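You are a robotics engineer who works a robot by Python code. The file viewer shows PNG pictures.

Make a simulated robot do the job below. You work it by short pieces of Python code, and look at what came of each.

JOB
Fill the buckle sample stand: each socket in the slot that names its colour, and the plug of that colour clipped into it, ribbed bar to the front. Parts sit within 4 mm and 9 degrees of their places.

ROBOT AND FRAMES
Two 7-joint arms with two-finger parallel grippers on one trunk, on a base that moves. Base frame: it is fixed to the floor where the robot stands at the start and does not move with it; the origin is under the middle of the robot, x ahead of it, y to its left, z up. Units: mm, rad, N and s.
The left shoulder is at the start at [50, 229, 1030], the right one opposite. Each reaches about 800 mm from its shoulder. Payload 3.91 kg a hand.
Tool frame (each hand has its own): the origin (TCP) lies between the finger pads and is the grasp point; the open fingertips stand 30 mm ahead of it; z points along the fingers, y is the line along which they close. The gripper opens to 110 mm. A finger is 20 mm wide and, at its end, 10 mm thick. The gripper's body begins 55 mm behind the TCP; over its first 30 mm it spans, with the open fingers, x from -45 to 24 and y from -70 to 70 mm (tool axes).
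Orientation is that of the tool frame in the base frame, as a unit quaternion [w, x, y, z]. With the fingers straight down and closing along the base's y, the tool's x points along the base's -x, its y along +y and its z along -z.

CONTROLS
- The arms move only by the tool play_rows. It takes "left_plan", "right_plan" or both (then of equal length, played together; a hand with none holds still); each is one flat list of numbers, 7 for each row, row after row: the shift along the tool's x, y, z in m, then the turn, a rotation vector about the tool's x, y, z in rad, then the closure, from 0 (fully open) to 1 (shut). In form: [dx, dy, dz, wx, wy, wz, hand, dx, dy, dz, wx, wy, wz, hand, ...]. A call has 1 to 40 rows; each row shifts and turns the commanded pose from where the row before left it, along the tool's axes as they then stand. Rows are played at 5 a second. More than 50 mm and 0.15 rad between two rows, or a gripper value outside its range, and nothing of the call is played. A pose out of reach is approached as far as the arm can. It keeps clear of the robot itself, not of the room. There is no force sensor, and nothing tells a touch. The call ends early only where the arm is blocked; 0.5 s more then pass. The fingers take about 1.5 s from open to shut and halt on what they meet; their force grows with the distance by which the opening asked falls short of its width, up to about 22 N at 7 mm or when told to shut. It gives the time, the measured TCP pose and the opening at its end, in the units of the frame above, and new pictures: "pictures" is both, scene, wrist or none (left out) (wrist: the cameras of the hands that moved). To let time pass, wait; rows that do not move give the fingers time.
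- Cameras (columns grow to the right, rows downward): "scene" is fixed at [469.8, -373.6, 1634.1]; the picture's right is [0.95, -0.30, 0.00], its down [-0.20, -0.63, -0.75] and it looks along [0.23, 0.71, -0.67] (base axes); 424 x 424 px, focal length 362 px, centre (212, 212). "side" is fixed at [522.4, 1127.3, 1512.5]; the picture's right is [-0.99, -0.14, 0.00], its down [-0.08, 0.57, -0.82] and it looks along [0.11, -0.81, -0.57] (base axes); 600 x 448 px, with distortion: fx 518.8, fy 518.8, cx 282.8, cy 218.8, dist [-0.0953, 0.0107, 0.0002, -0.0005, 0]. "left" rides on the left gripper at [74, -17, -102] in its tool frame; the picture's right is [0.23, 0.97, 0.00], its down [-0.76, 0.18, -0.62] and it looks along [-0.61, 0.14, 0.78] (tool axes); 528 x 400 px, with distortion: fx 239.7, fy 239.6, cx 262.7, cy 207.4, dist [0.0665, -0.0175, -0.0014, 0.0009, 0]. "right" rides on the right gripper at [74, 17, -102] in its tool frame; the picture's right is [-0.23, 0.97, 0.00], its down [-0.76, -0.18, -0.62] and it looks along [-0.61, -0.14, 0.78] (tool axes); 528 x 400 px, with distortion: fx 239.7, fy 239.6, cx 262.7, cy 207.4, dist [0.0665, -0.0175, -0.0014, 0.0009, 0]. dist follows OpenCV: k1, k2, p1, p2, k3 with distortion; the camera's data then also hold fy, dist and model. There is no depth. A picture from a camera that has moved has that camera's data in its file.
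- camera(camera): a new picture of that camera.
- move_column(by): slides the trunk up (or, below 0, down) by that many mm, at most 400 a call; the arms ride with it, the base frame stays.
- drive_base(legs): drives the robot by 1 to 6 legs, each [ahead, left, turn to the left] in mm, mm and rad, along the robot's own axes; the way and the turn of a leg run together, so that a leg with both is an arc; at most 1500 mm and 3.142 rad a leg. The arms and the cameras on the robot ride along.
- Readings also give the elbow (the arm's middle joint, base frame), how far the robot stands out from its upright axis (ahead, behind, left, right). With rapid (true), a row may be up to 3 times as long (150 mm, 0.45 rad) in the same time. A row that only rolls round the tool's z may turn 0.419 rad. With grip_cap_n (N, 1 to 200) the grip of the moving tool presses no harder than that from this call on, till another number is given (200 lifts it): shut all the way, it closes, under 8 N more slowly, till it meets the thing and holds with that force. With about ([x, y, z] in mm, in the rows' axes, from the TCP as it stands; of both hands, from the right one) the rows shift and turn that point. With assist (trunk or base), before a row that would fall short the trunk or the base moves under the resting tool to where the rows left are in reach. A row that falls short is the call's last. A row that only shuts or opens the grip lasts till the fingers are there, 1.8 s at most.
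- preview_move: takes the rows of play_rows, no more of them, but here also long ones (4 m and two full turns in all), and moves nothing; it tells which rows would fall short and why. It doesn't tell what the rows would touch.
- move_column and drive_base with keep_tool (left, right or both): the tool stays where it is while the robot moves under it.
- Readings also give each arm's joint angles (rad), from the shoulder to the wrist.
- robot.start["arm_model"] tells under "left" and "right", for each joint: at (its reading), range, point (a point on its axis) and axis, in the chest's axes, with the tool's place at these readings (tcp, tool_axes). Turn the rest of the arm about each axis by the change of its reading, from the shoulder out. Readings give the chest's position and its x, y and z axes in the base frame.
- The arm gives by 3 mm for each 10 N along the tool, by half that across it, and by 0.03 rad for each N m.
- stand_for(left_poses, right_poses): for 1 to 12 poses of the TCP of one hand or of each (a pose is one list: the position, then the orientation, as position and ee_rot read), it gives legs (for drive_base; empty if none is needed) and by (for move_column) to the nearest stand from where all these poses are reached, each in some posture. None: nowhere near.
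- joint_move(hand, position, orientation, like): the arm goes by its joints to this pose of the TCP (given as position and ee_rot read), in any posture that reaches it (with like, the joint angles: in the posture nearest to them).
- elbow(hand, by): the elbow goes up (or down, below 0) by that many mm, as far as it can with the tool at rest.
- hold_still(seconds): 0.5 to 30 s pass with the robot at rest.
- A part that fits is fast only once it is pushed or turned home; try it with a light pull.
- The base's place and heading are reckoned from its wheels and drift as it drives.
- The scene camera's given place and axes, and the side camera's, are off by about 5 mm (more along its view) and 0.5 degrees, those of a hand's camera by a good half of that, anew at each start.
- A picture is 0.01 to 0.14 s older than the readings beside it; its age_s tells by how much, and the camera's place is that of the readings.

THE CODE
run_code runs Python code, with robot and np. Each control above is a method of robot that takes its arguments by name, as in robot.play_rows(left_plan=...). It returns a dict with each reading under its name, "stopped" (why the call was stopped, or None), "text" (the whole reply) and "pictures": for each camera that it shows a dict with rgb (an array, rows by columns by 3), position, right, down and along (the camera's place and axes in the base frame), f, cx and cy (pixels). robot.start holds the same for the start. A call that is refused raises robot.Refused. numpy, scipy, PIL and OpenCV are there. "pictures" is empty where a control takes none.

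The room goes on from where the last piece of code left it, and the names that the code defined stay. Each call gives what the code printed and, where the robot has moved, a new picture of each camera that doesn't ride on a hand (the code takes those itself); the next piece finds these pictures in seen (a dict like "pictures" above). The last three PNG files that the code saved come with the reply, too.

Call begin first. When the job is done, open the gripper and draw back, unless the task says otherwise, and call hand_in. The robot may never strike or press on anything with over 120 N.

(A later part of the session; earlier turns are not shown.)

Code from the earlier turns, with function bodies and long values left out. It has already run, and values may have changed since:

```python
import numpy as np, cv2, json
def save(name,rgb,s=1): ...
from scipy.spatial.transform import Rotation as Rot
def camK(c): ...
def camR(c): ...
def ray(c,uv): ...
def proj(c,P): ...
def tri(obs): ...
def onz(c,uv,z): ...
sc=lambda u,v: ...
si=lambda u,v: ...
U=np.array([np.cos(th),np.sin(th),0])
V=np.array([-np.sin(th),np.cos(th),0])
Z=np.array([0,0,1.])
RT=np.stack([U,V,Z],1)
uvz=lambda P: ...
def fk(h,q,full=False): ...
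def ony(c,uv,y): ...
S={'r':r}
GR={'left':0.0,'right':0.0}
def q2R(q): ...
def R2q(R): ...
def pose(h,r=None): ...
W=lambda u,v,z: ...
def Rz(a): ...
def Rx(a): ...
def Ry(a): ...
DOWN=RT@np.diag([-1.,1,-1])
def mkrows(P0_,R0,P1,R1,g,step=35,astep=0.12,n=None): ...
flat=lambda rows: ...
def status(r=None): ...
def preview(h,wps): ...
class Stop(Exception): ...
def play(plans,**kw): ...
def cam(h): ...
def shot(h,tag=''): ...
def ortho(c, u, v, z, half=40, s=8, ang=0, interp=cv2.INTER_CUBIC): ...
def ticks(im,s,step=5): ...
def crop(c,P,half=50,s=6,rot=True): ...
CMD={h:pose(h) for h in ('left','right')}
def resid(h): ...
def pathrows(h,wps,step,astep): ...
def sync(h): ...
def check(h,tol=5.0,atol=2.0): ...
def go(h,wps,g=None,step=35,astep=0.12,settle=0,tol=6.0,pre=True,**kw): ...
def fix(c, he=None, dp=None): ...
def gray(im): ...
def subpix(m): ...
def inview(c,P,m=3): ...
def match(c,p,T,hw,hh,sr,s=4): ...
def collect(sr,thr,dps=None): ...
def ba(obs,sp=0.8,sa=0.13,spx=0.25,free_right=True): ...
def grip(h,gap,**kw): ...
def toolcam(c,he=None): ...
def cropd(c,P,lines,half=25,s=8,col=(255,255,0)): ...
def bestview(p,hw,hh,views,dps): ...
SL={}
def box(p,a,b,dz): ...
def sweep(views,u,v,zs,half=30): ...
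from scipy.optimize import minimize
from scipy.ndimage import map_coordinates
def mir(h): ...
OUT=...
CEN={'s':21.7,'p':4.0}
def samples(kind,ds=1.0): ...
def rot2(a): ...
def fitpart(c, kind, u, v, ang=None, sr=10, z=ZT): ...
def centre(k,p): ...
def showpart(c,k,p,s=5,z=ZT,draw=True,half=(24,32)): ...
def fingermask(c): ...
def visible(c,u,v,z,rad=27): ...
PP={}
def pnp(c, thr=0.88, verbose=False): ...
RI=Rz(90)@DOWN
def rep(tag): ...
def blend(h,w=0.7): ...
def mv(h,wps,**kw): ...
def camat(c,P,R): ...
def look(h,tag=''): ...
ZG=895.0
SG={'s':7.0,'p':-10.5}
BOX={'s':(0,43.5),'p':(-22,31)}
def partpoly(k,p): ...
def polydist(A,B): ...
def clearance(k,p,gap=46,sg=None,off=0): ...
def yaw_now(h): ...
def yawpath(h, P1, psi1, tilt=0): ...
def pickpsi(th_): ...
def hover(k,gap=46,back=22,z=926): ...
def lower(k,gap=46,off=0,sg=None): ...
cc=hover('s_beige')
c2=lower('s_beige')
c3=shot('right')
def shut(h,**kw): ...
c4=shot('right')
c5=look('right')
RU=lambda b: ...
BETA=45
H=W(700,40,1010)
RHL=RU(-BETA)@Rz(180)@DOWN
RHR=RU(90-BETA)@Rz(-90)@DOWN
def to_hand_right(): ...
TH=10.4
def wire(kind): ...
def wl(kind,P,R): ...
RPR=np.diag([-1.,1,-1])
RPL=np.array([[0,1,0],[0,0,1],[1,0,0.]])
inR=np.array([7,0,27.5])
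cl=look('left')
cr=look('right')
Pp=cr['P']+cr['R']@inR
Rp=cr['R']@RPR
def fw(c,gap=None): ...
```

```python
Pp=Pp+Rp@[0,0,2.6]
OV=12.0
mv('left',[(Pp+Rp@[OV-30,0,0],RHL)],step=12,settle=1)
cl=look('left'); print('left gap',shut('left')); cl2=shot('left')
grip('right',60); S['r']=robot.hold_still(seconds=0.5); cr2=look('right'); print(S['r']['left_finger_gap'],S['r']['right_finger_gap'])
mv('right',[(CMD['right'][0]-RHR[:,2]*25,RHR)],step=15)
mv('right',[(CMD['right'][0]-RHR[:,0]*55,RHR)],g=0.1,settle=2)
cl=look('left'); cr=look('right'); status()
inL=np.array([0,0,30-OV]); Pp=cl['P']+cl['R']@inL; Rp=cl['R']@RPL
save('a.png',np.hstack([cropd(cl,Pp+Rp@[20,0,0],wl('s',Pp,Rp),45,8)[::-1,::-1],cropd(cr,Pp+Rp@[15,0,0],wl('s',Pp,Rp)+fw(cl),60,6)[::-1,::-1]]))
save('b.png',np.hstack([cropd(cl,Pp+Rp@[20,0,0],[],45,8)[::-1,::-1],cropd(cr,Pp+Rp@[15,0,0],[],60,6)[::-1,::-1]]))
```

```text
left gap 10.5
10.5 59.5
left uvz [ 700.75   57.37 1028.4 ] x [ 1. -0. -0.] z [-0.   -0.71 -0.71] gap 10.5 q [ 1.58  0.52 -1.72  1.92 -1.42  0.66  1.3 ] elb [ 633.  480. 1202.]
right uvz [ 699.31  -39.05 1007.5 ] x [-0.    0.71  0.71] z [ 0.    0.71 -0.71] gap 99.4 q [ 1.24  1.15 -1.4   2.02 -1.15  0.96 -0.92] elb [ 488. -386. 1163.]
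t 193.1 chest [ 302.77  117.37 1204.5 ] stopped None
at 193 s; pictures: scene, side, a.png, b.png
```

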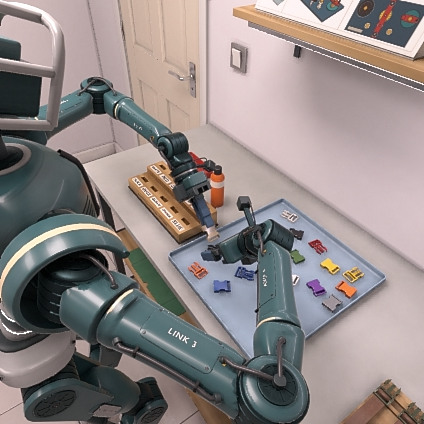

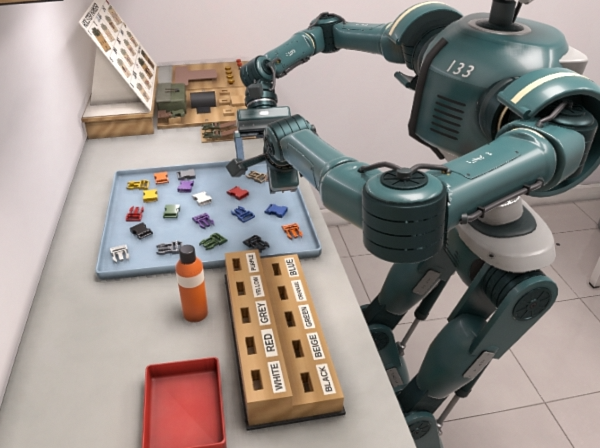

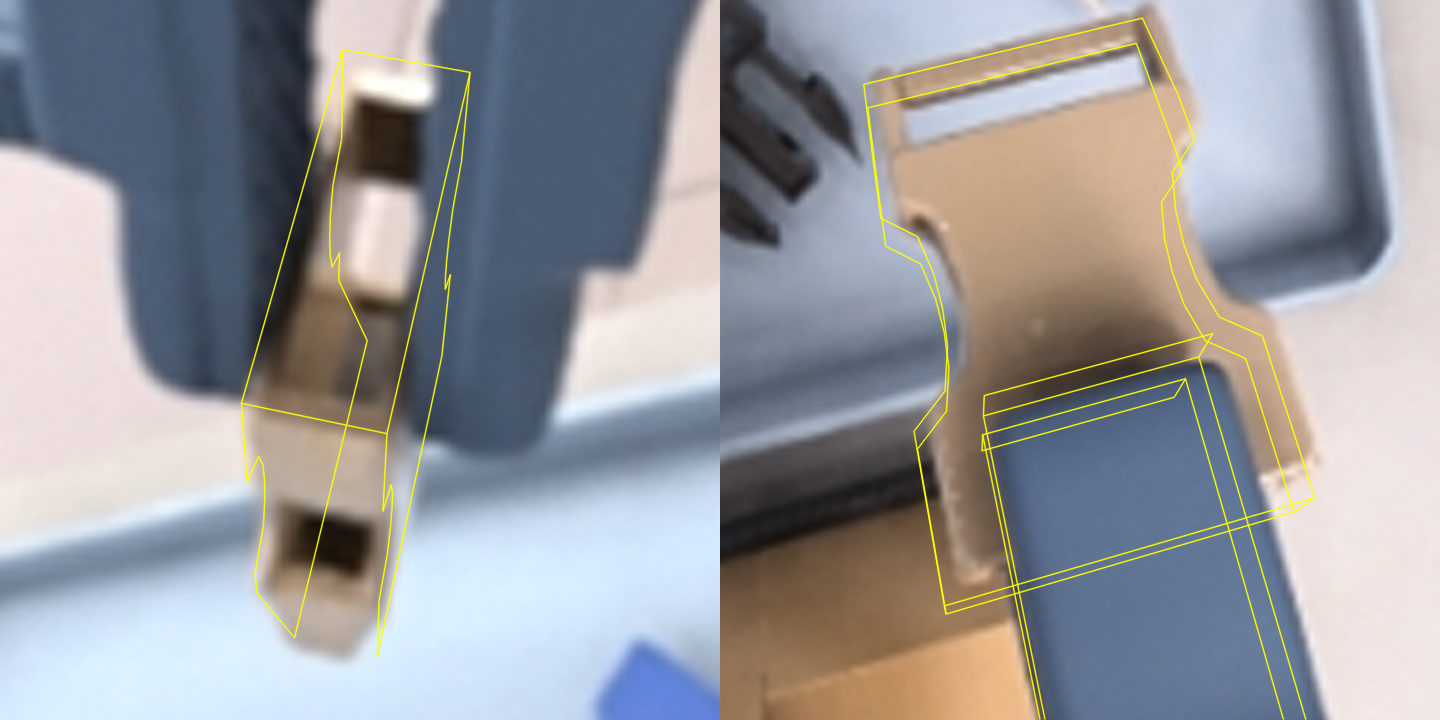

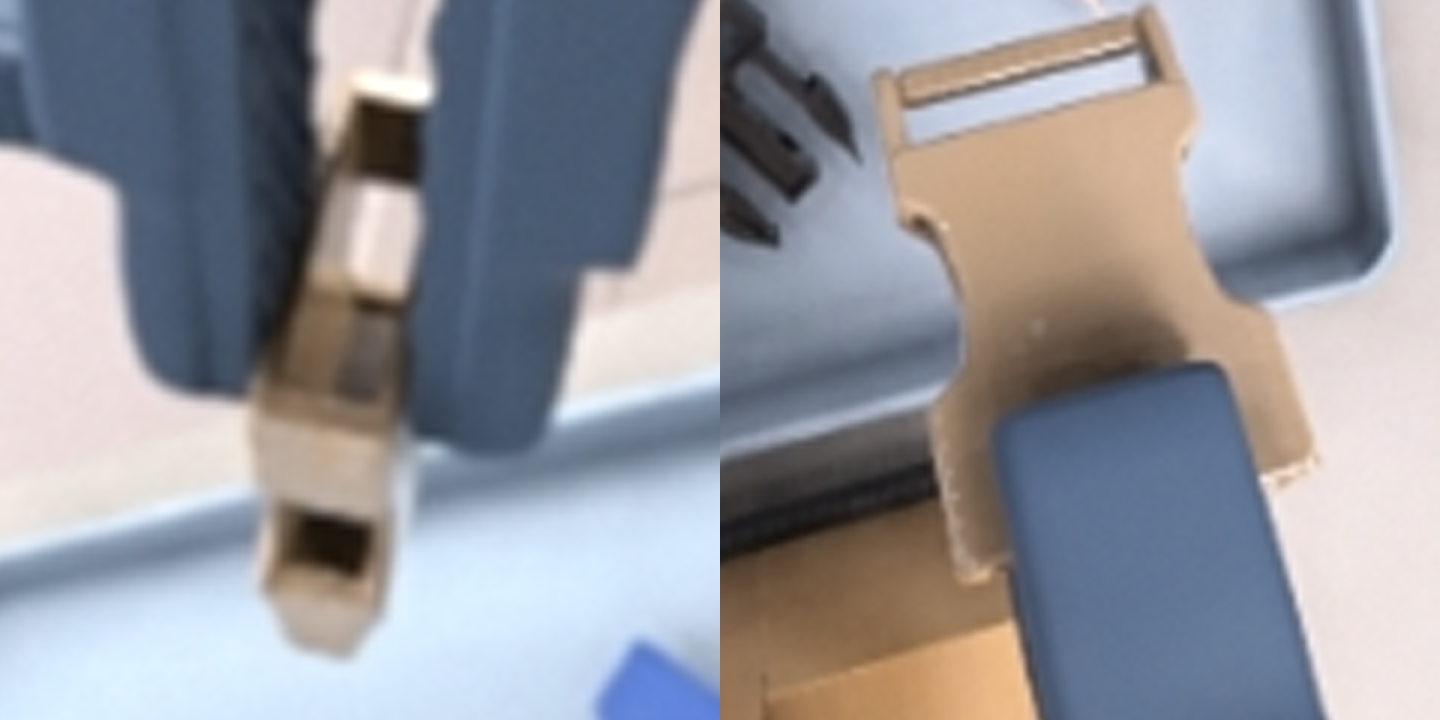

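```python
def incam(c,P,R):
    # the camera expressed in frame (P,R), mapped on the table axes
    d=dict(c); M=RT@R.T; d['position']=M@(c['position']-P); d['right'],d['down'],d['along']=(M@camR(c)).T; return d
mv('right',[(CMD['right'][0]-RHR[:,1]*16.6+RHR[:,2]*10,RHR)],settle=1)
cl=look('left'); cr=look('right')
cv_=incam(cr,cl['P'],cl['R']@RPL); print(uvz(cv_['position']))
q,sc_=fitpart(cv_,'s',18+21.7,0,ang=0,sr=5,z=5.2); print(q,sc_)
im=ortho(cv_,20,0,12,(24,32),8,ang=180)
save('a.png',np.hstack([showpart(cv_,'s_beige',q,8,z=5.2),ticks(im,8)]))
pr=np.linalg.norm(np.gradient(cv2.GaussianBlur(im.astype(np.float32),(0,0),2),axis=1),axis=2)
for a,b in((-10,0),(0,10),(10,18),(18,26)):
    p=pr[int((32+a-20)*8):int((32+b-20)*8)].mean(0); w=(np.arange(len(p))+.5)/8-24
    print(a,b,[round(w[m][p[m].argmax()],2) for m in((w>-13.5)&(w<-6),(w>6)&(w<13.5))])
```

```text
[ 10.18  -1.01 143.43]
[17.95 -0.81  0.45] 5.882960323772584
-10 0 [np.float64(-13.44), np.float64(6.06)]
0 10 [np.float64(-9.81), np.float64(10.69)]
10 18 [np.float64(-10.06), np.float64(10.81)]
18 26 [np.float64(-10.19), np.float64(10.81)]
at 194 s; pictures: scene, side, a.png
```

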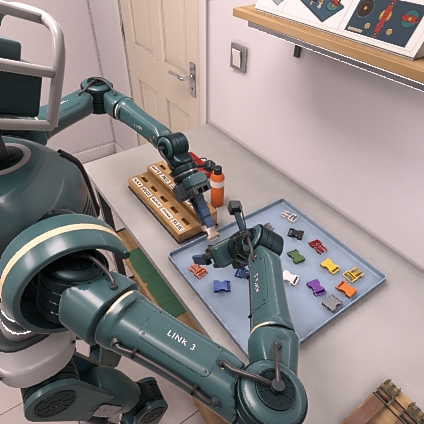

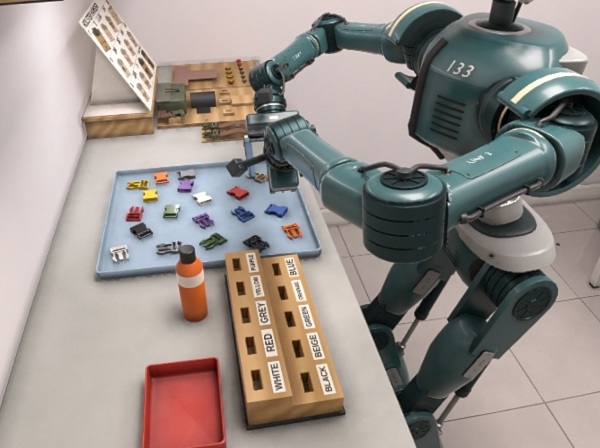

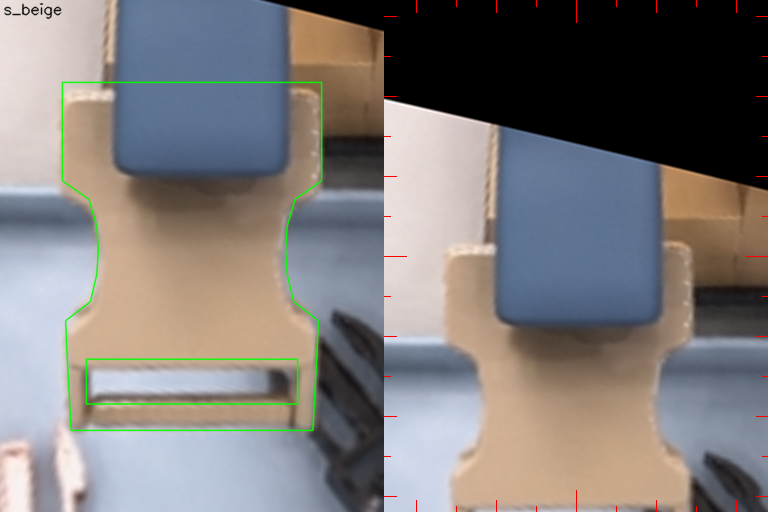

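```python
def inspect(k,s0):
    cl=look('left'); cr=look('right'); cv_=incam(cr,cl['P'],cl['R']@RPL)
    q,sc_=fitpart(cv_,k[0],s0+CEN[k[0]],0,ang=0,sr=5,z=5.2)
    im=ortho(cv_,20,0,12,(24,32),8,ang=180); b=cv2.GaussianBlur(im.astype(np.float32),(0,0),2)
    p=np.linalg.norm(np.gradient(b,axis=1),axis=2)[int(22*8):int(37*8)].mean(0); w=(np.arange(len(p))+.5)/8-24
    sc2=[(np.sqrt(np.interp(c0-hw,w,p))+np.sqrt(np.interp(c0+hw,w,p)),c0,hw) for c0 in np.arange(-3.5,3.5,.05) for hw in np.arange(10.1,10.75,.1)]
    _,c0,hw=max(sc2)
    p=np.linalg.norm(np.gradient(b,axis=0),axis=2)[:,int((24+c0-6)*8):int((24+c0+6)*8)].mean(1); s_=(np.arange(len(p))+.5)/8-12; m=(s_>26)&(s_<32); se=s_[m][p[m].argmax()]
    a=(q[2]+180)%360-180
    print(k,'in hand: s %.1f w %.2f ang %.2f score %.1f | finger c %.2f hw %.2f end %.1f'%(q[0],q[1]-c0,a,sc_,c0,hw,se))
    im=im.copy()
    for x in(c0-hw,c0+hw): cv2.line(im,(int((24+x)*8),100),(int((24+x)*8),180),(255,255,0),1)
    return dict(s=q[0],w=q[1]-c0,a=a,se=se,img=np.hstack([showpart(cv_,k,q,8,z=5.2),im]),cl=cl,cr=cr)
IH=inspect('s_beige',18)
def held(IH):
    return RPL@np.array([IH['s'],IH['w'],0.]), RPL@Rz(IH['a'])
IH['s']=20.0
RS=Rz(0.14)@np.stack([-Z,-V,-U],1); print(np.linalg.det(RS))
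DEPTH=24.5; LS=43.5
def toolfor(name,zref,IH,du=0,dv=0):
    t,Rh=held(IH); R=RS@Rh.T; p=SL[name]
    return W(p[0]+du,p[1]+dv,zref)-R@t,R
def locate():
    c=pnp(shot('left'))
    if c is None: raise Stop('no labels')
    return c
def servo(P,R,tol=0.45,n=4,wz=0.4):
    for i in range(n):
        c=locate(); e=uvz(c['P']-P); ea=np.degrees(Rot.from_matrix(c['R']@R.T).magnitude()); CMD['left']=(c['P'],c['R'])
        if max(abs(e[0]),abs(e[1])*0.7,abs(e[2])*wz)<tol and ea<0.4: break
        if i<n-1: go('left',[(P,R)],settle=1)
    print('  servo',i,'err',e,round(ea,2),'n',c['n'],'rms %.3f'%c['rms']); return c
def slotlines(name,dz=0):
    return [box(SL[name],17.35,6.35,dz)]
def heldview(c,k,IH,name,half=45,s=8,draw=True,sc=25):
    t,Rh=held(IH); Pp=c['P']+c['R']@t; Rp=c['R']@Rh
    return cropd(c,Pp+Rp@[sc,0,0],wl(k[0],Pp,Rp)+slotlines(name) if draw else [],half,s)[::-1,::-1]
name='BEIGE'; ztop=SL[name][2]
mv('right',[(CMD['right'][0]-V*60+Z*10,RHR)])
P,R=toolfor(name,ztop+LS+15,IH)
mv('left',[(W(700,150,1070),RU(-20)@Rz(150)@DOWN),(np.r_[P[:2],1050],R),(P,R)],tol=8)
c=servo(P,R)
P,R=toolfor(name,ztop+LS+2,IH); go('left',[(P,R)],step=8,settle=1); c=servo(P,R)
save('a.png',np.hstack([heldview(c,'s',IH,name),heldview(c,'s',IH,name,draw=False)])); save('b.png',c['rgb'][:260][::-1,::-1],2)
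```

```text
s_beige in hand: s 17.9 w -1.33 ang 0.57 score 6.1 | finger c 0.65 hw 10.40 end 28.1
1.0000000000000002
  servo 3 err [-0.72  0.32 -0.41] 0.18 n 8 rms 0.034
  servo 3 err [0.44 0.03 0.75] 0.22 n 7 rms 0.028
at 203 s; pictures: scene, side, a.png, b.png
```

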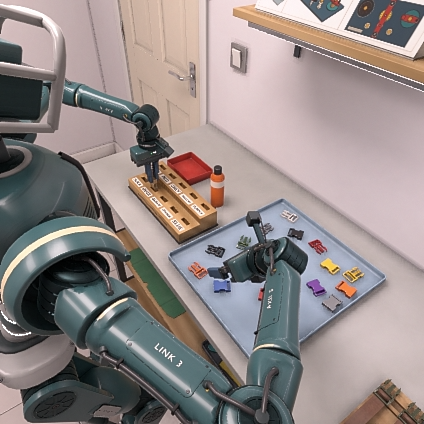

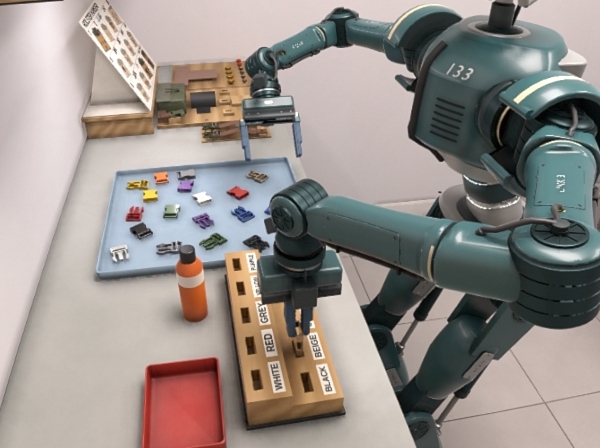

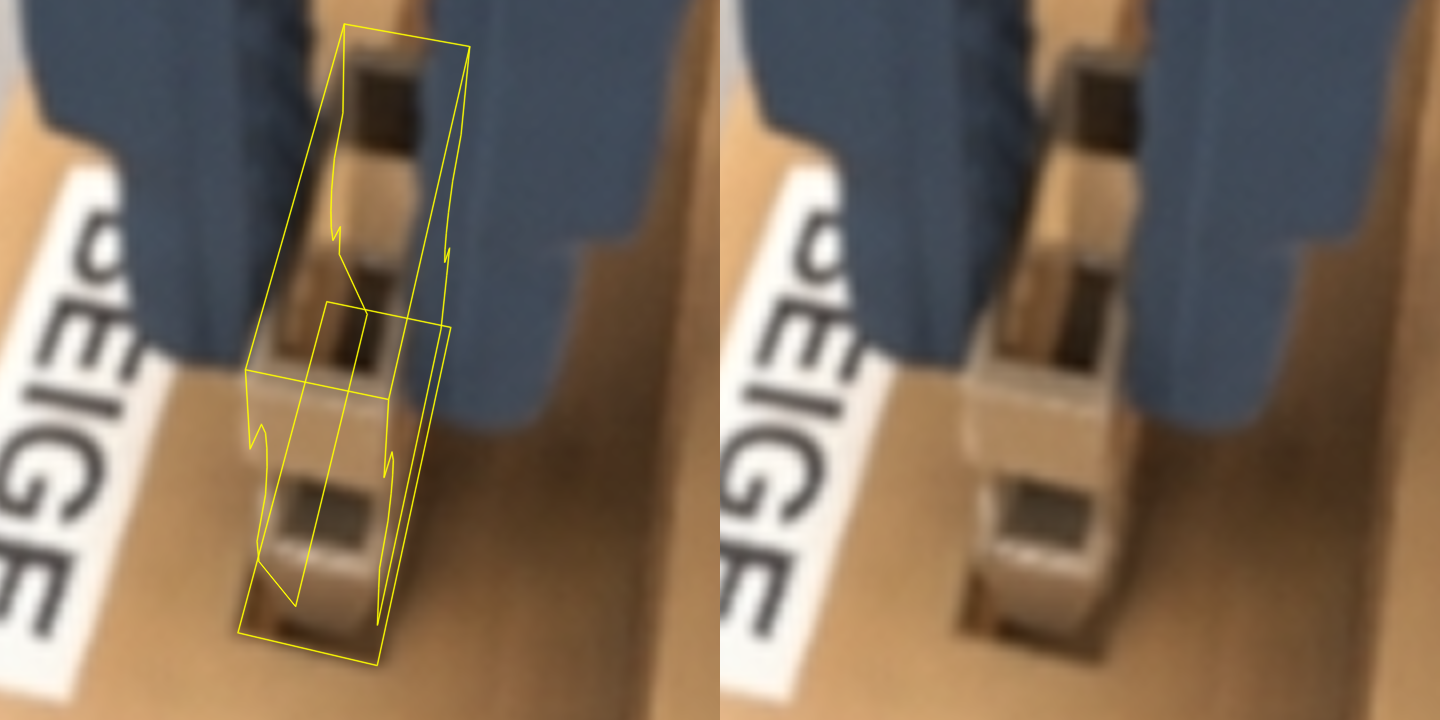

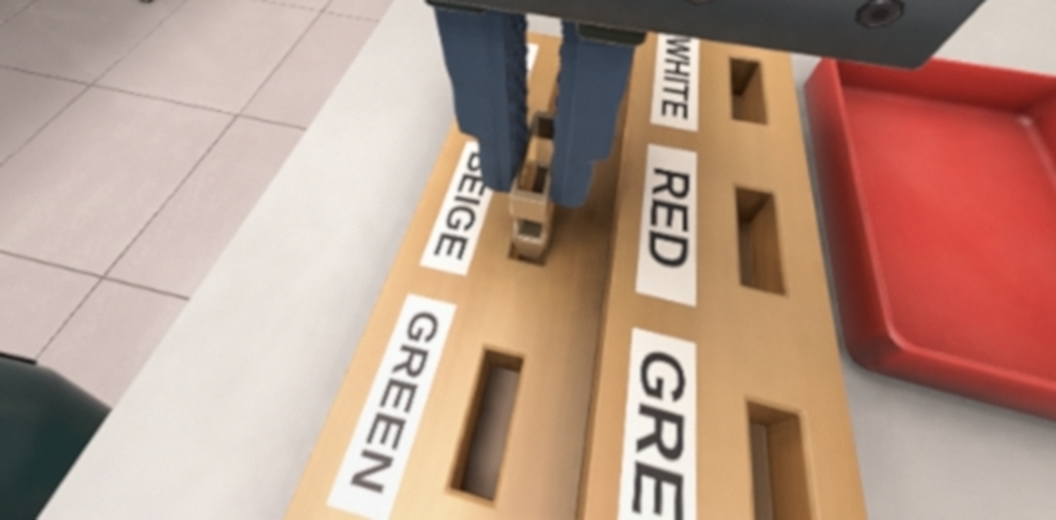

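```python
def descend(name,IH,zrefs,lag=2.0,du=0,dv=0,gain=0.6):
    # step down; the sideways error is partly corrected; stops where the hand lags behind its aim
    aim=CMD['left'][0][2]; out=[]
    for zr in zrefs:
        P,R=toolfor(name,zr,IH,du,dv)
        go('left',[(P,R)],step=6,settle=1,tol=14); c=locate(); e=uvz(c['P']-P); out.append((zr,e))
        print('  aim %.1f'%(zr-SL[name][2]),'err',e,'tilt',np.degrees(uvz(Rot.from_matrix(c['R']@R.T).as_rotvec())),'gap',S['r']['left_finger_gap'],c['n'])
        CMD['left']=(P+gain*W(e[0],e[1],0),R)
        if e[2]>lag: break
    return c,e
c,e=descend(name,IH,ztop+LS-np.array([4,10,16,21,23,24.5,26,27.5]))
save('a.png',np.hstack([heldview(c,'s',IH,name),heldview(c,'s',IH,name,draw=False)]))
```

```text
aim 39.5 err [-0.59  0.95 -0.77] tilt [ 0.07  0.02 -0.33] gap 10.5 6
  aim 33.5 err [ 0.36  0.26 -0.22] tilt [ 0.19 -0.01 -0.33] gap 10.5 6
  aim 27.5 err [-0.39 -0.06 -0.24] tilt [ 0.09 -0.21 -0.31] gap 10.5 6
  aim 22.5 err [-0.3  -0.15  0.05] tilt [-0.02 -0.02 -0.19] gap 10.5 6
  aim 20.5 err [-0.18  0.15  1.12] tilt [-0.02  0.1  -0.21] gap 10.5 5
  aim 19.0 err [-0.17  0.08  2.57] tilt [ 0.04  0.1  -0.23] gap 10.5 5
at 207 s; pictures: scene, side, a.png
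```

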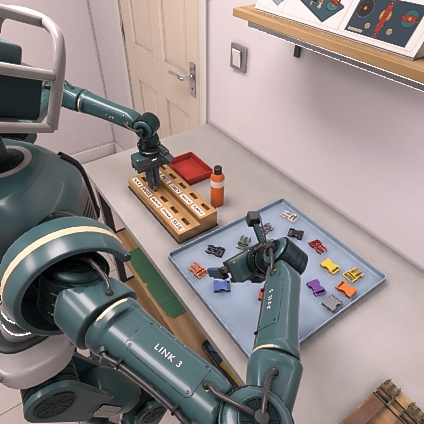

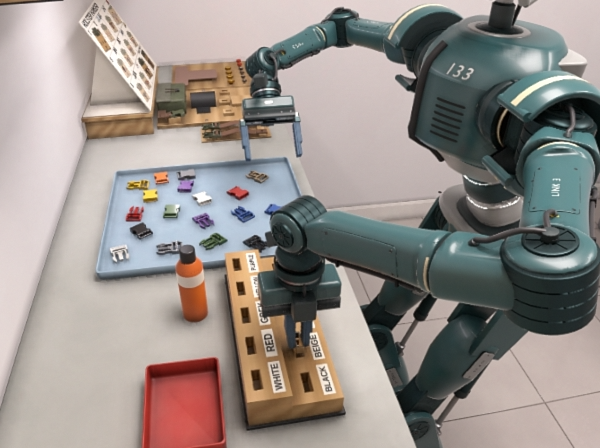

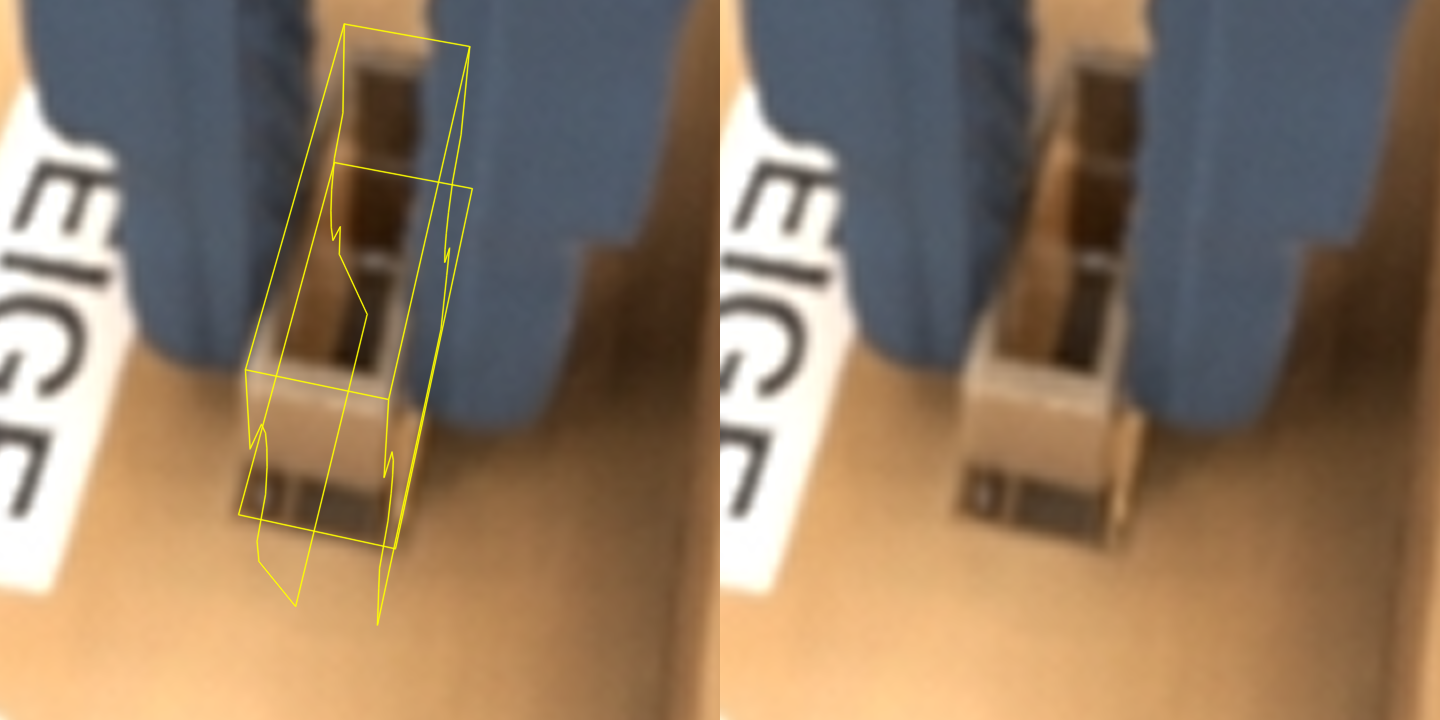

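```python
def release(c,e,gap=19,up=45):
    P,R=CMD['left']
    if e[2]>0.5: go('left',[(P+Z*(e[2]-0.5),R)],tol=14)
    grip('left',gap); P,R=CMD['left']
    go('left',[(P+Z*16,R)],step=8,tol=14); mv('left',[(P+Z*up,R)],settle=1,tol=14)
release(c,e,up=22)
grip('left',70); A=[locate()]
p=SL[name]
mv('left',[(W(p[0],p[1]+55,975),RI)],settle=1); A.append(locate())
mv('left',[(W(p[0]+10,p[1],1000),Rz(45)@DOWN),(W(p[0]-5,p[1],975),DOWN)],settle=1); A.append(locate())
def sockpose(name,h=20,du=0,dv=0): p=SL[name]; return W(p[0]+du,p[1]+dv,p[2]+h),RS
Pp,Rp=sockpose(name)
save('a.png',np.vstack([np.hstack([cropd(c,Pp,(wl('s',Pp,Rp) if d else []),32,8)[::-1,::-1] for c in A]) for d in(1,0)]))
```

```text
at 214 s; pictures: scene, side, a.png
```

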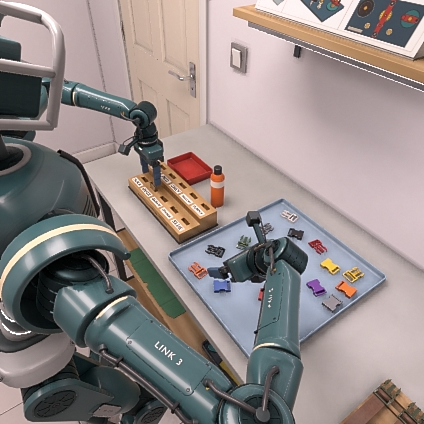

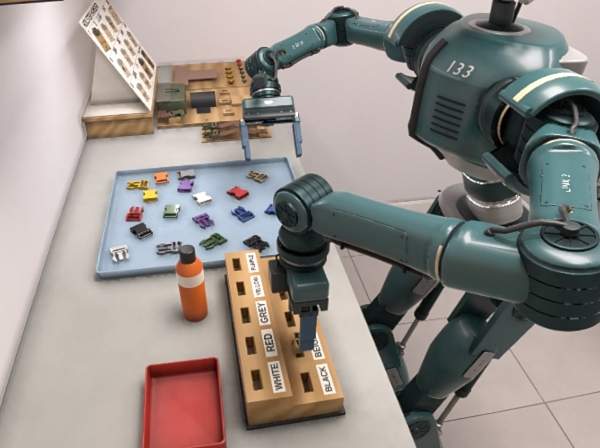

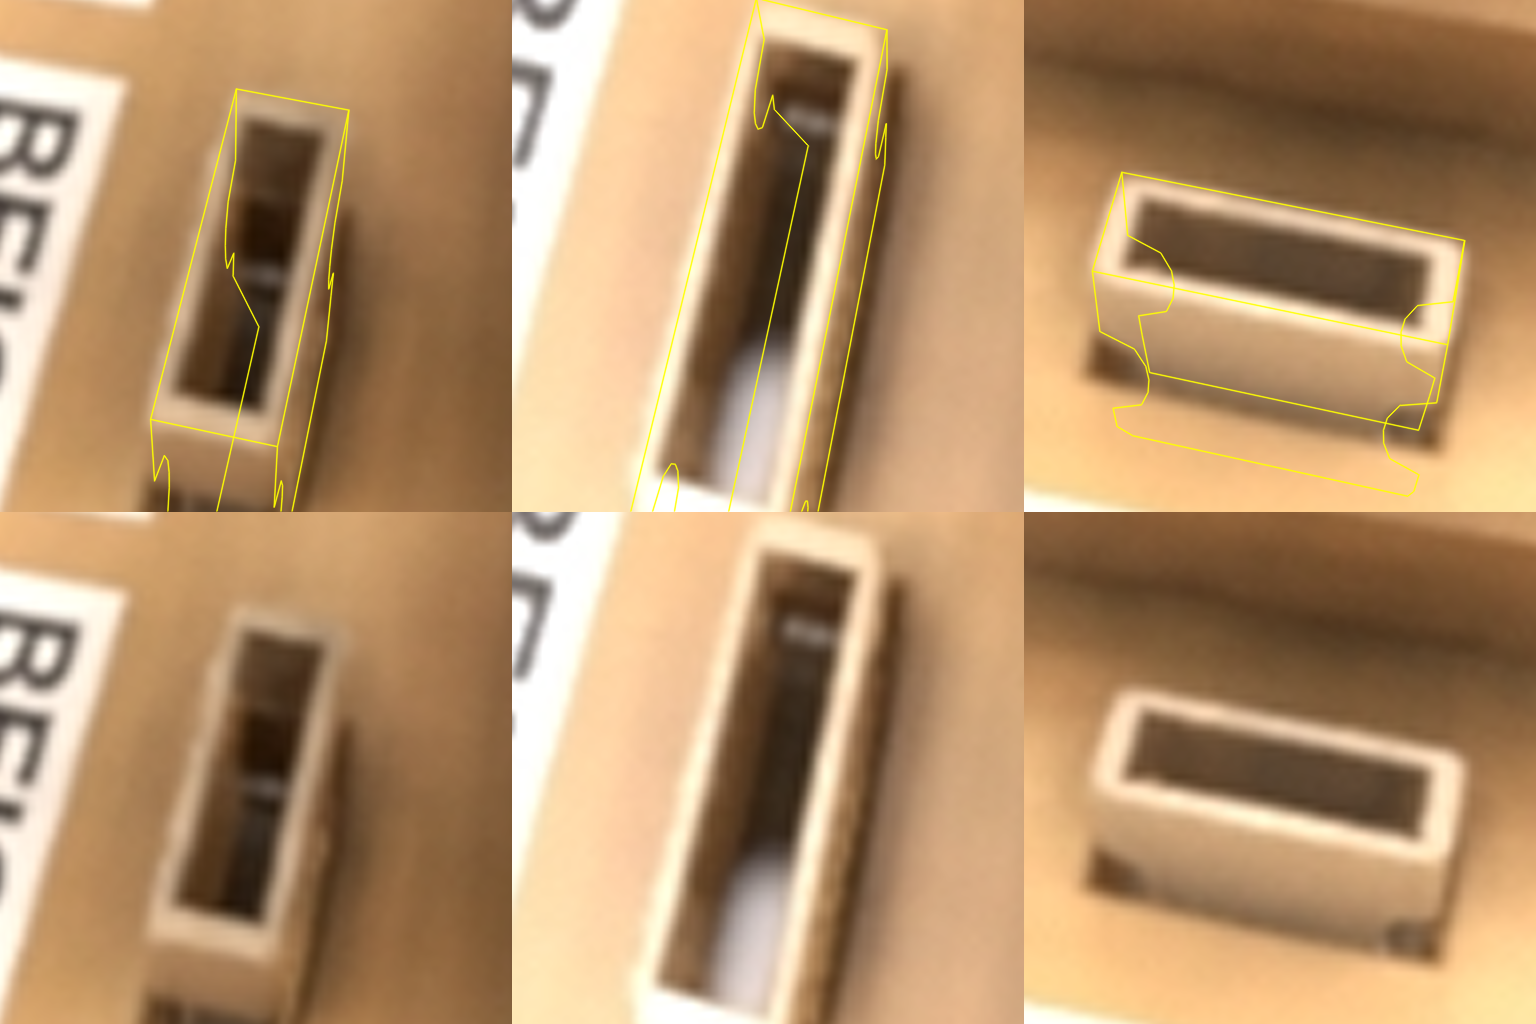

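```python
HM=19.6
def fitmouth(c,name,h=HM,show=False):
    p=SL[name]; s=6; hw,hh=24,12
    im=ortho(c,p[0],p[1],p[2]+h,(hw,hh),s).astype(np.float32); b=cv2.GaussianBlur(im,(0,0),1.5)
    g=np.log(b.mean(2)+12); gu=-cv2.Sobel(g,cv2.CV_32F,0,1,scale=s/8); gv=-cv2.Sobel(g,cv2.CV_32F,1,0,scale=s/8)
    t=np.linspace(-12,12,25); t2=np.linspace(-2.5,2.5,6)
    def f(x):
        sc_=0
        for sg in(-1,1):
            q=np.c_[np.full(25,sg*3.65),t]@rot2(x[2]).T+x[:2]; sc_+=sg*map_coordinates(gu,[(hh-q[:,0])*s-.5,(hw-q[:,1])*s-.5],order=1).mean()
            q=np.c_[t2,np.full(6,sg*13.7)]@rot2(x[2]).T+x[:2]; sc_+=0.6*sg*map_coordinates(gv,[(hh-q[:,0])*s-.5,(hw-q[:,1])*s-.5],order=1).mean()
        return -sc_
    x0=min(([a,b_,0.] for a in np.arange(-2.5,2.6,.5) for b_ in np.arange(-3,3.1,.5)),key=lambda x:f(np.array(x))); x0=np.array(x0)
    r=minimize(f,x0,method='Nelder-Mead',options=dict(initial_simplex=np.vstack([x0,x0+np.diag([.3,.3,1])]),xatol=.02,fatol=1e-4)); x=r.x
    o=im.astype(np.uint8).copy(); q=np.array([(3.65,13.7),(3.65,-13.7),(-3.65,-13.7),(-3.65,13.7)])@rot2(x[2]).T+x[:2]
    cv2.polylines(o,[np.round(np.c_[(hw-q[:,1])*s-.5,(hh-q[:,0])*s-.5]*16).astype(np.int32)],True,(0,255,0),1,cv2.LINE_AA,4)
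    return x,-r.fun,o
for h in (19,19.6,20.2): print(h,[(fitmouth(c,'BEIGE',h)[0].round(2).tolist()) for c in A])
del PP['s_beige']
def left_wait():
    P=CMD['left'][0]
    wps=[(np.r_[P[:2],1040],CMD['left'][1])] if P[2]<1035 else []
    if wps: mv('left',wps,tol=8)
    mv('left',yawpath('left',W(700,260,1110),180),g=1-30/110,tol=8)
left_wait()
k='p_beige'
mv('right',[(W(710,-130,990),Rz(-90)@DOWN)],tol=8)
cc=hover(k); c2=lower(k); print('gap',shut('right'),'z',pose('right')[0][2]); c4=shot('right')
mv('right',[(CMD['right'][0]+[0,0,60],CMD['right'][1])],step=20); c5=look('right')
to_hand_right()
inR=np.array([SG['p'],0,26.3])
cr=look('right'); Pp=cr['P']+cr['R']@inR; Rp=cr['R']@RPR
mv('left',[(Pp+Rp@[-30-22-60,0,0],RHL),(Pp+Rp@[-30-22-8,0,0],RHL)],settle=1,tol=8)
cl=look('left')
save('a.png',np.hstack([showpart(cc,k,PP[k],8),cv2.resize(c4['rgb'][40:240,160:360][::-1,::-1],(512,512),interpolation=cv2.INTER_CUBIC),cv2.resize(c5['rgb'][40:240,160:360][::-1,::-1],(512,512),interpolation=cv2.INTER_CUBIC)]))
save('b.png',np.hstack([cropd(cl,Pp,wl('p',Pp,Rp),42,6)[::-1,::-1],cropd(cl,Pp,[],42,6)[::-1,::-1],cropd(cr,Pp,wl('p',Pp,Rp),42,6)[::-1,::-1]]))
```

```text
19 [[-0.56, 0.62, 0.0], [-0.43, 0.12, 0.0], [0.06, 0.22, -0.06]]
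19.6 [[-0.43, 0.28, 0.02], [-0.4, 0.05, -0.02], [-0.27, 0.12, 0.0]]
20.2 [[-0.4, 0.02, -0.0], [-0.34, -0.05, 0.33], [-0.59, 0.12, -0.02]]
p_beige fit [ 701.73 -201.5   316.4 ] was [ 702.49 -201.87  316.13] 7.6 clear (38.7, 's_red')
gap 32.6 z 897.7
at 235 s; pictures: scene, side, a.png, b.png
```

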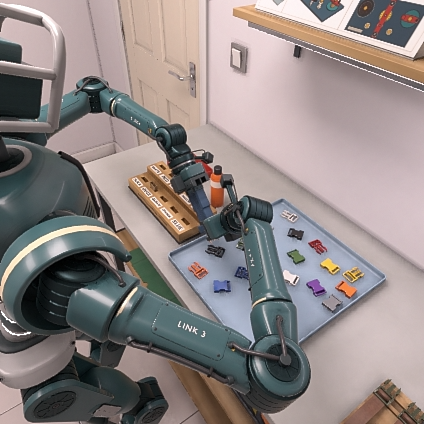

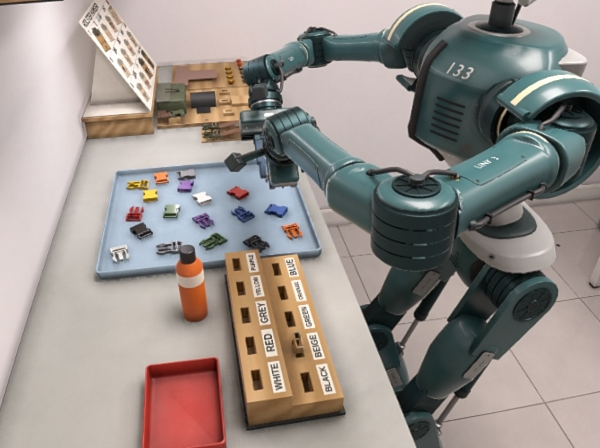

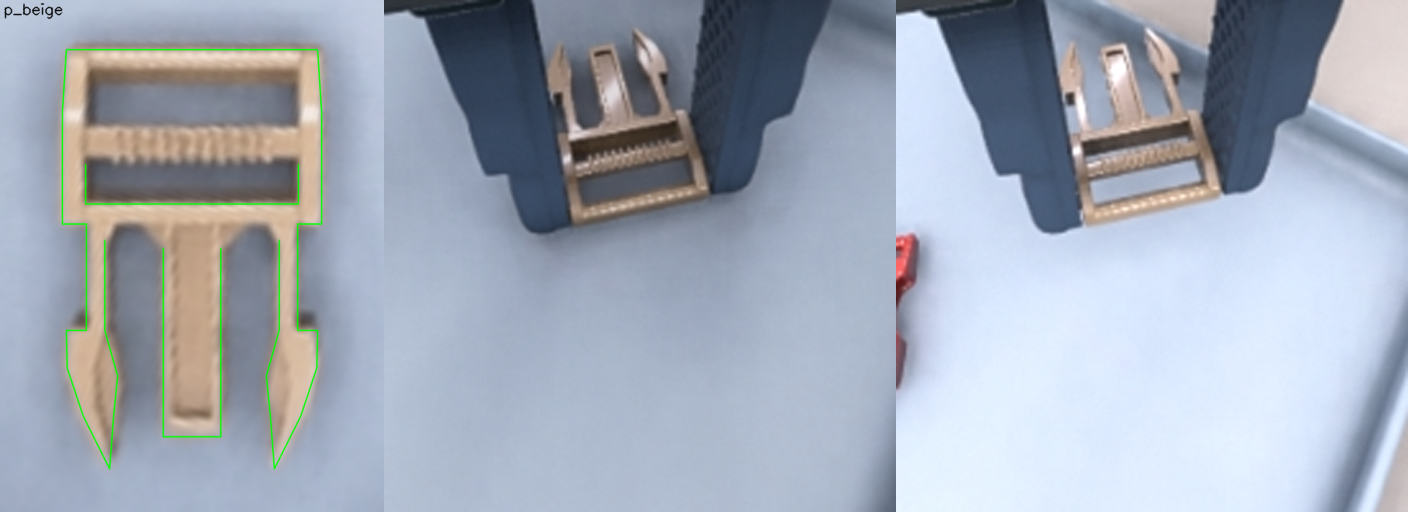

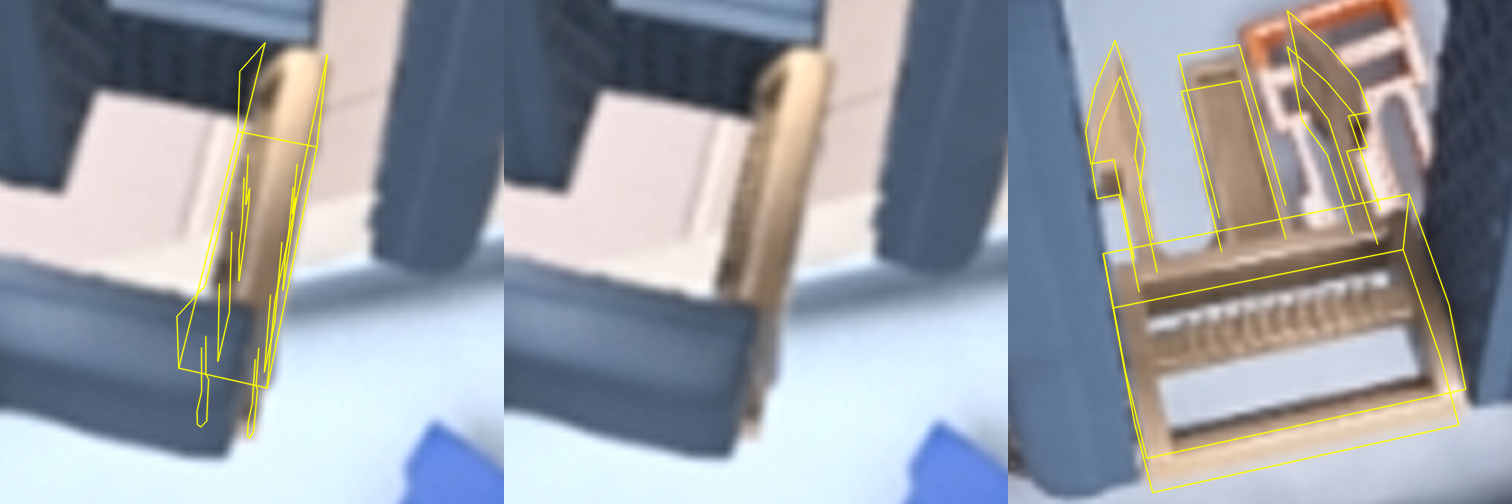

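```python
def transfer(k,Pp,Rp,tip):
    mv('left',[(Pp+Rp@[tip-30-6,0,0],RHL)],step=14); go('left',[(Pp+Rp@[tip-30,0,0],RHL)],settle=1)
    g=shut('left'); print('left gap',g)
    if not 7<g<13: raise Stop('left grip odd')
    grip('right',60); S['r']=robot.hold_still(seconds=0.5); blend('left'); blend('right')
    mv('right',[(CMD['right'][0]-RHR[:,2]*22,RHR)],step=15)
    back=55 if k[0]=='s' else 62
    mv('right',[(CMD['right'][0]-RHR[:,0]*back-RHR[:,1]*16.6+RHR[:,2]*5,RHR)],g=0.1,settle=2)
    print('left gap after',S['r']['left_finger_gap'])
transfer(k,Pp+Rp@[2,0,0],Rp,-0.8)
IH=inspect(k,29); cl=IH['cl']; IH['s']+=2.3
t,Rh=held(IH); Pq=cl['P']+cl['R']@t; Rq=cl['R']@Rh
save('a.png',IH['img'])
save('b.png',np.hstack([cropd(cl,Pq+Rq@[5,0,0],wl('p',Pq,Rq),45,8)[::-1,::-1],cropd(cl,Pq+Rq@[5,0,0],[],45,8)[::-1,::-1]]))
```

```text
left gap 8.5
left gap after 8.0
p_beige in hand: s 27.6 w 1.11 ang 0.26 score 6.3 | finger c -1.75 hw 10.70 end 28.2
at 240 s; pictures: scene, side, a.png, b.png
```

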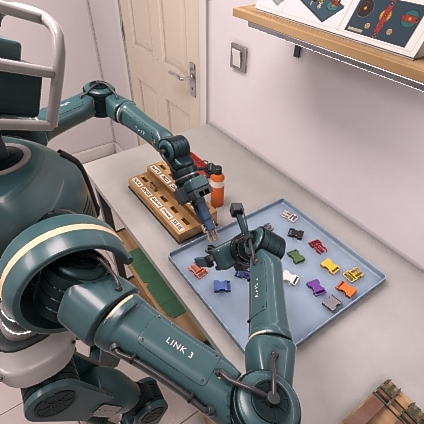

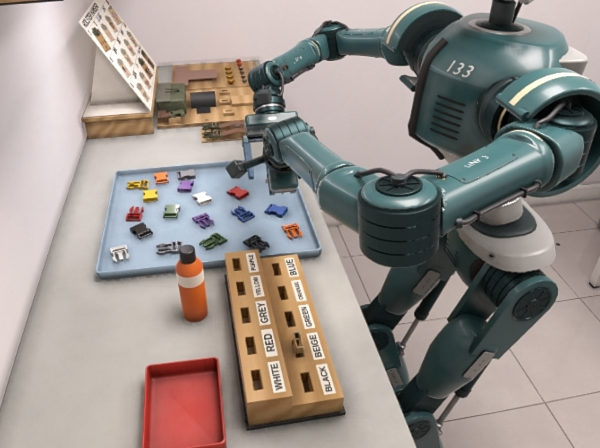

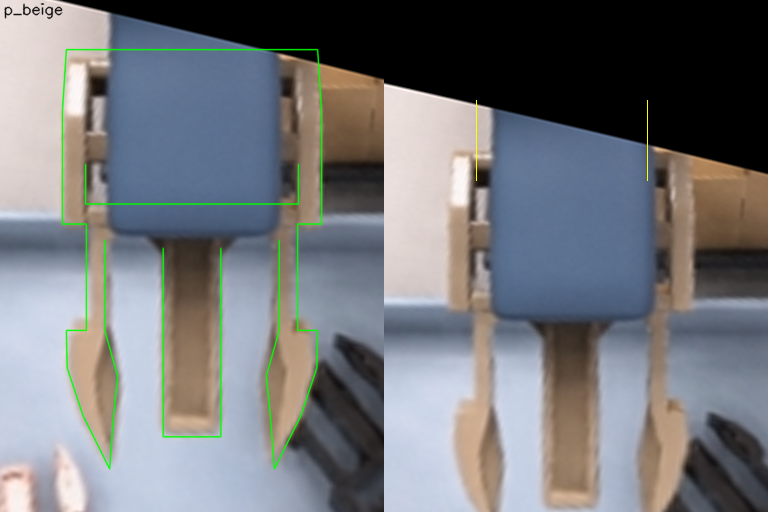

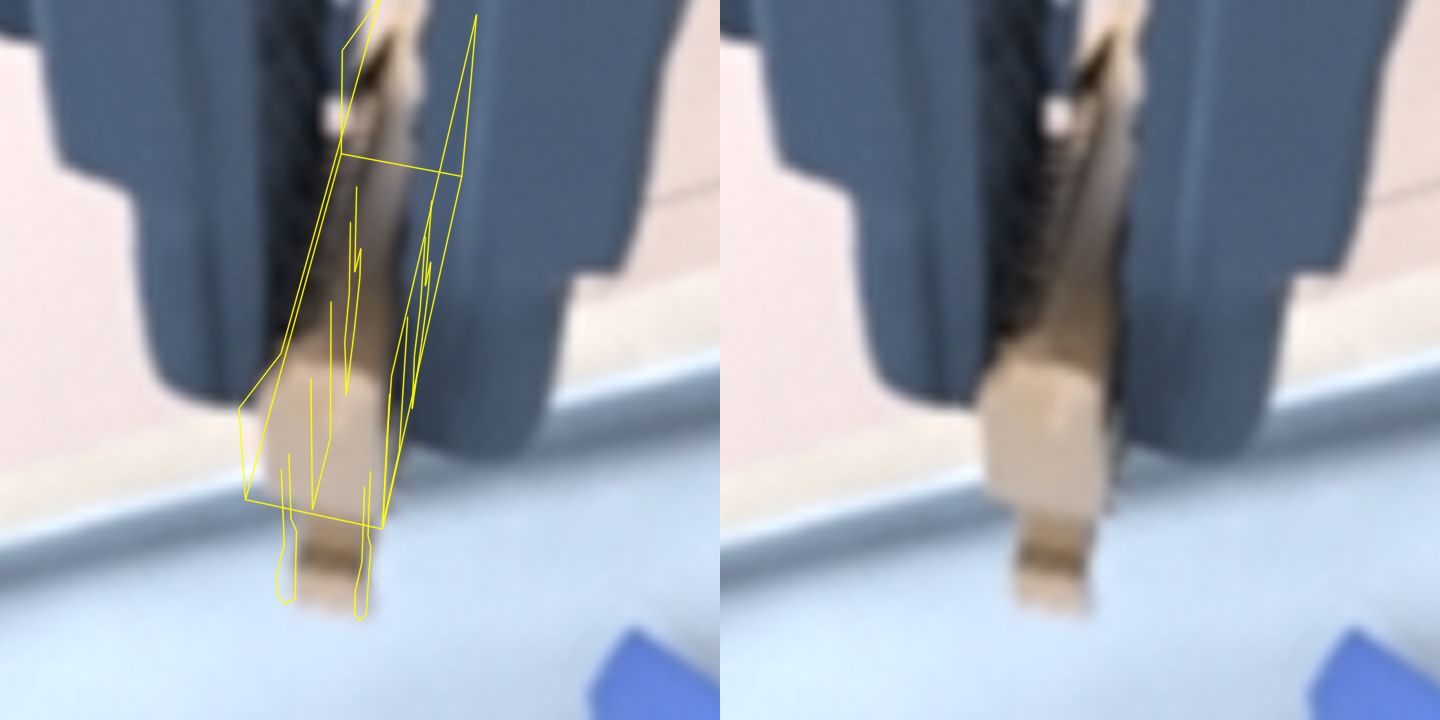

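```python
PL0,_=CMD['left']; PR0,_=CMD['right']
ims=[]
mv('left',[(PL0,RHL@Rz(-90))],settle=1,tol=8); cl=look('left'); cr=look('right')
cv_=incam(cr,cl['P'],RHL@RPL); ims.append(ticks(ortho(cv_,38,0,14,(20,35),10,ang=180),10)); print(S['r']['left_joint angles'])
mv('right',[(PR0-RHR[:,2]*30,RHR)])
mv('left',[(PL0,RHL),(PL0,RHL@Rz(90)),(PL0,RHL@Rz(180))],settle=1,tol=8); print(S['r']['left_joint angles'])
mv('right',[(PR0+RHR[:,0]*5,RHR)],settle=1); cl=look('left'); cr=look('right')
cv_=incam(cr,cl['P'],RHL@RPL); ims.append(ticks(ortho(cv_,38,0,4,(25,35),10,ang=180),10))
mv('right',[(PR0-RHR[:,2]*30,RHR)])
mv('left',[(PL0,RHL@Rz(90))],settle=1,tol=8); cl=look('left')
cv_=incam(cl,cl['P'],cl['R']@np.array([[0,0,1],[0,-1,0],[1,0,0.]])); ims.append(ticks(ortho(cv_,38,0,15.7,(12,35),10,ang=180),10))
save('a.png',np.hstack(ims)); status()
```

```text
[1.618, 0.494, -1.78, 1.916, -1.412, 0.607, 2.885]
[1.447, 0.511, -1.583, 1.911, -1.522, 0.768, -1.82]
left uvz [ 700.7    52.12 1021.4 ] x [ 0.   -0.71  0.71] z [ 0.   -0.71 -0.71] gap 8.0 q [ 1.49  0.51 -1.63  1.91 -1.5   0.73 -0.24] elb [ 633.  479. 1178.]
right uvz [ 684.67  -56.86 1019.2 ] x [-0.01  0.7   0.71] z [-0.    0.71 -0.7 ] gap 99.3 q [ 1.06  1.22 -1.16  2.07 -1.15  1.05 -0.93] elb [ 466. -395. 1152.]
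t 258.0 chest [ 303.21  116.8  1204.3 ] stopped None
at 258 s; pictures: scene, side, a.png
```

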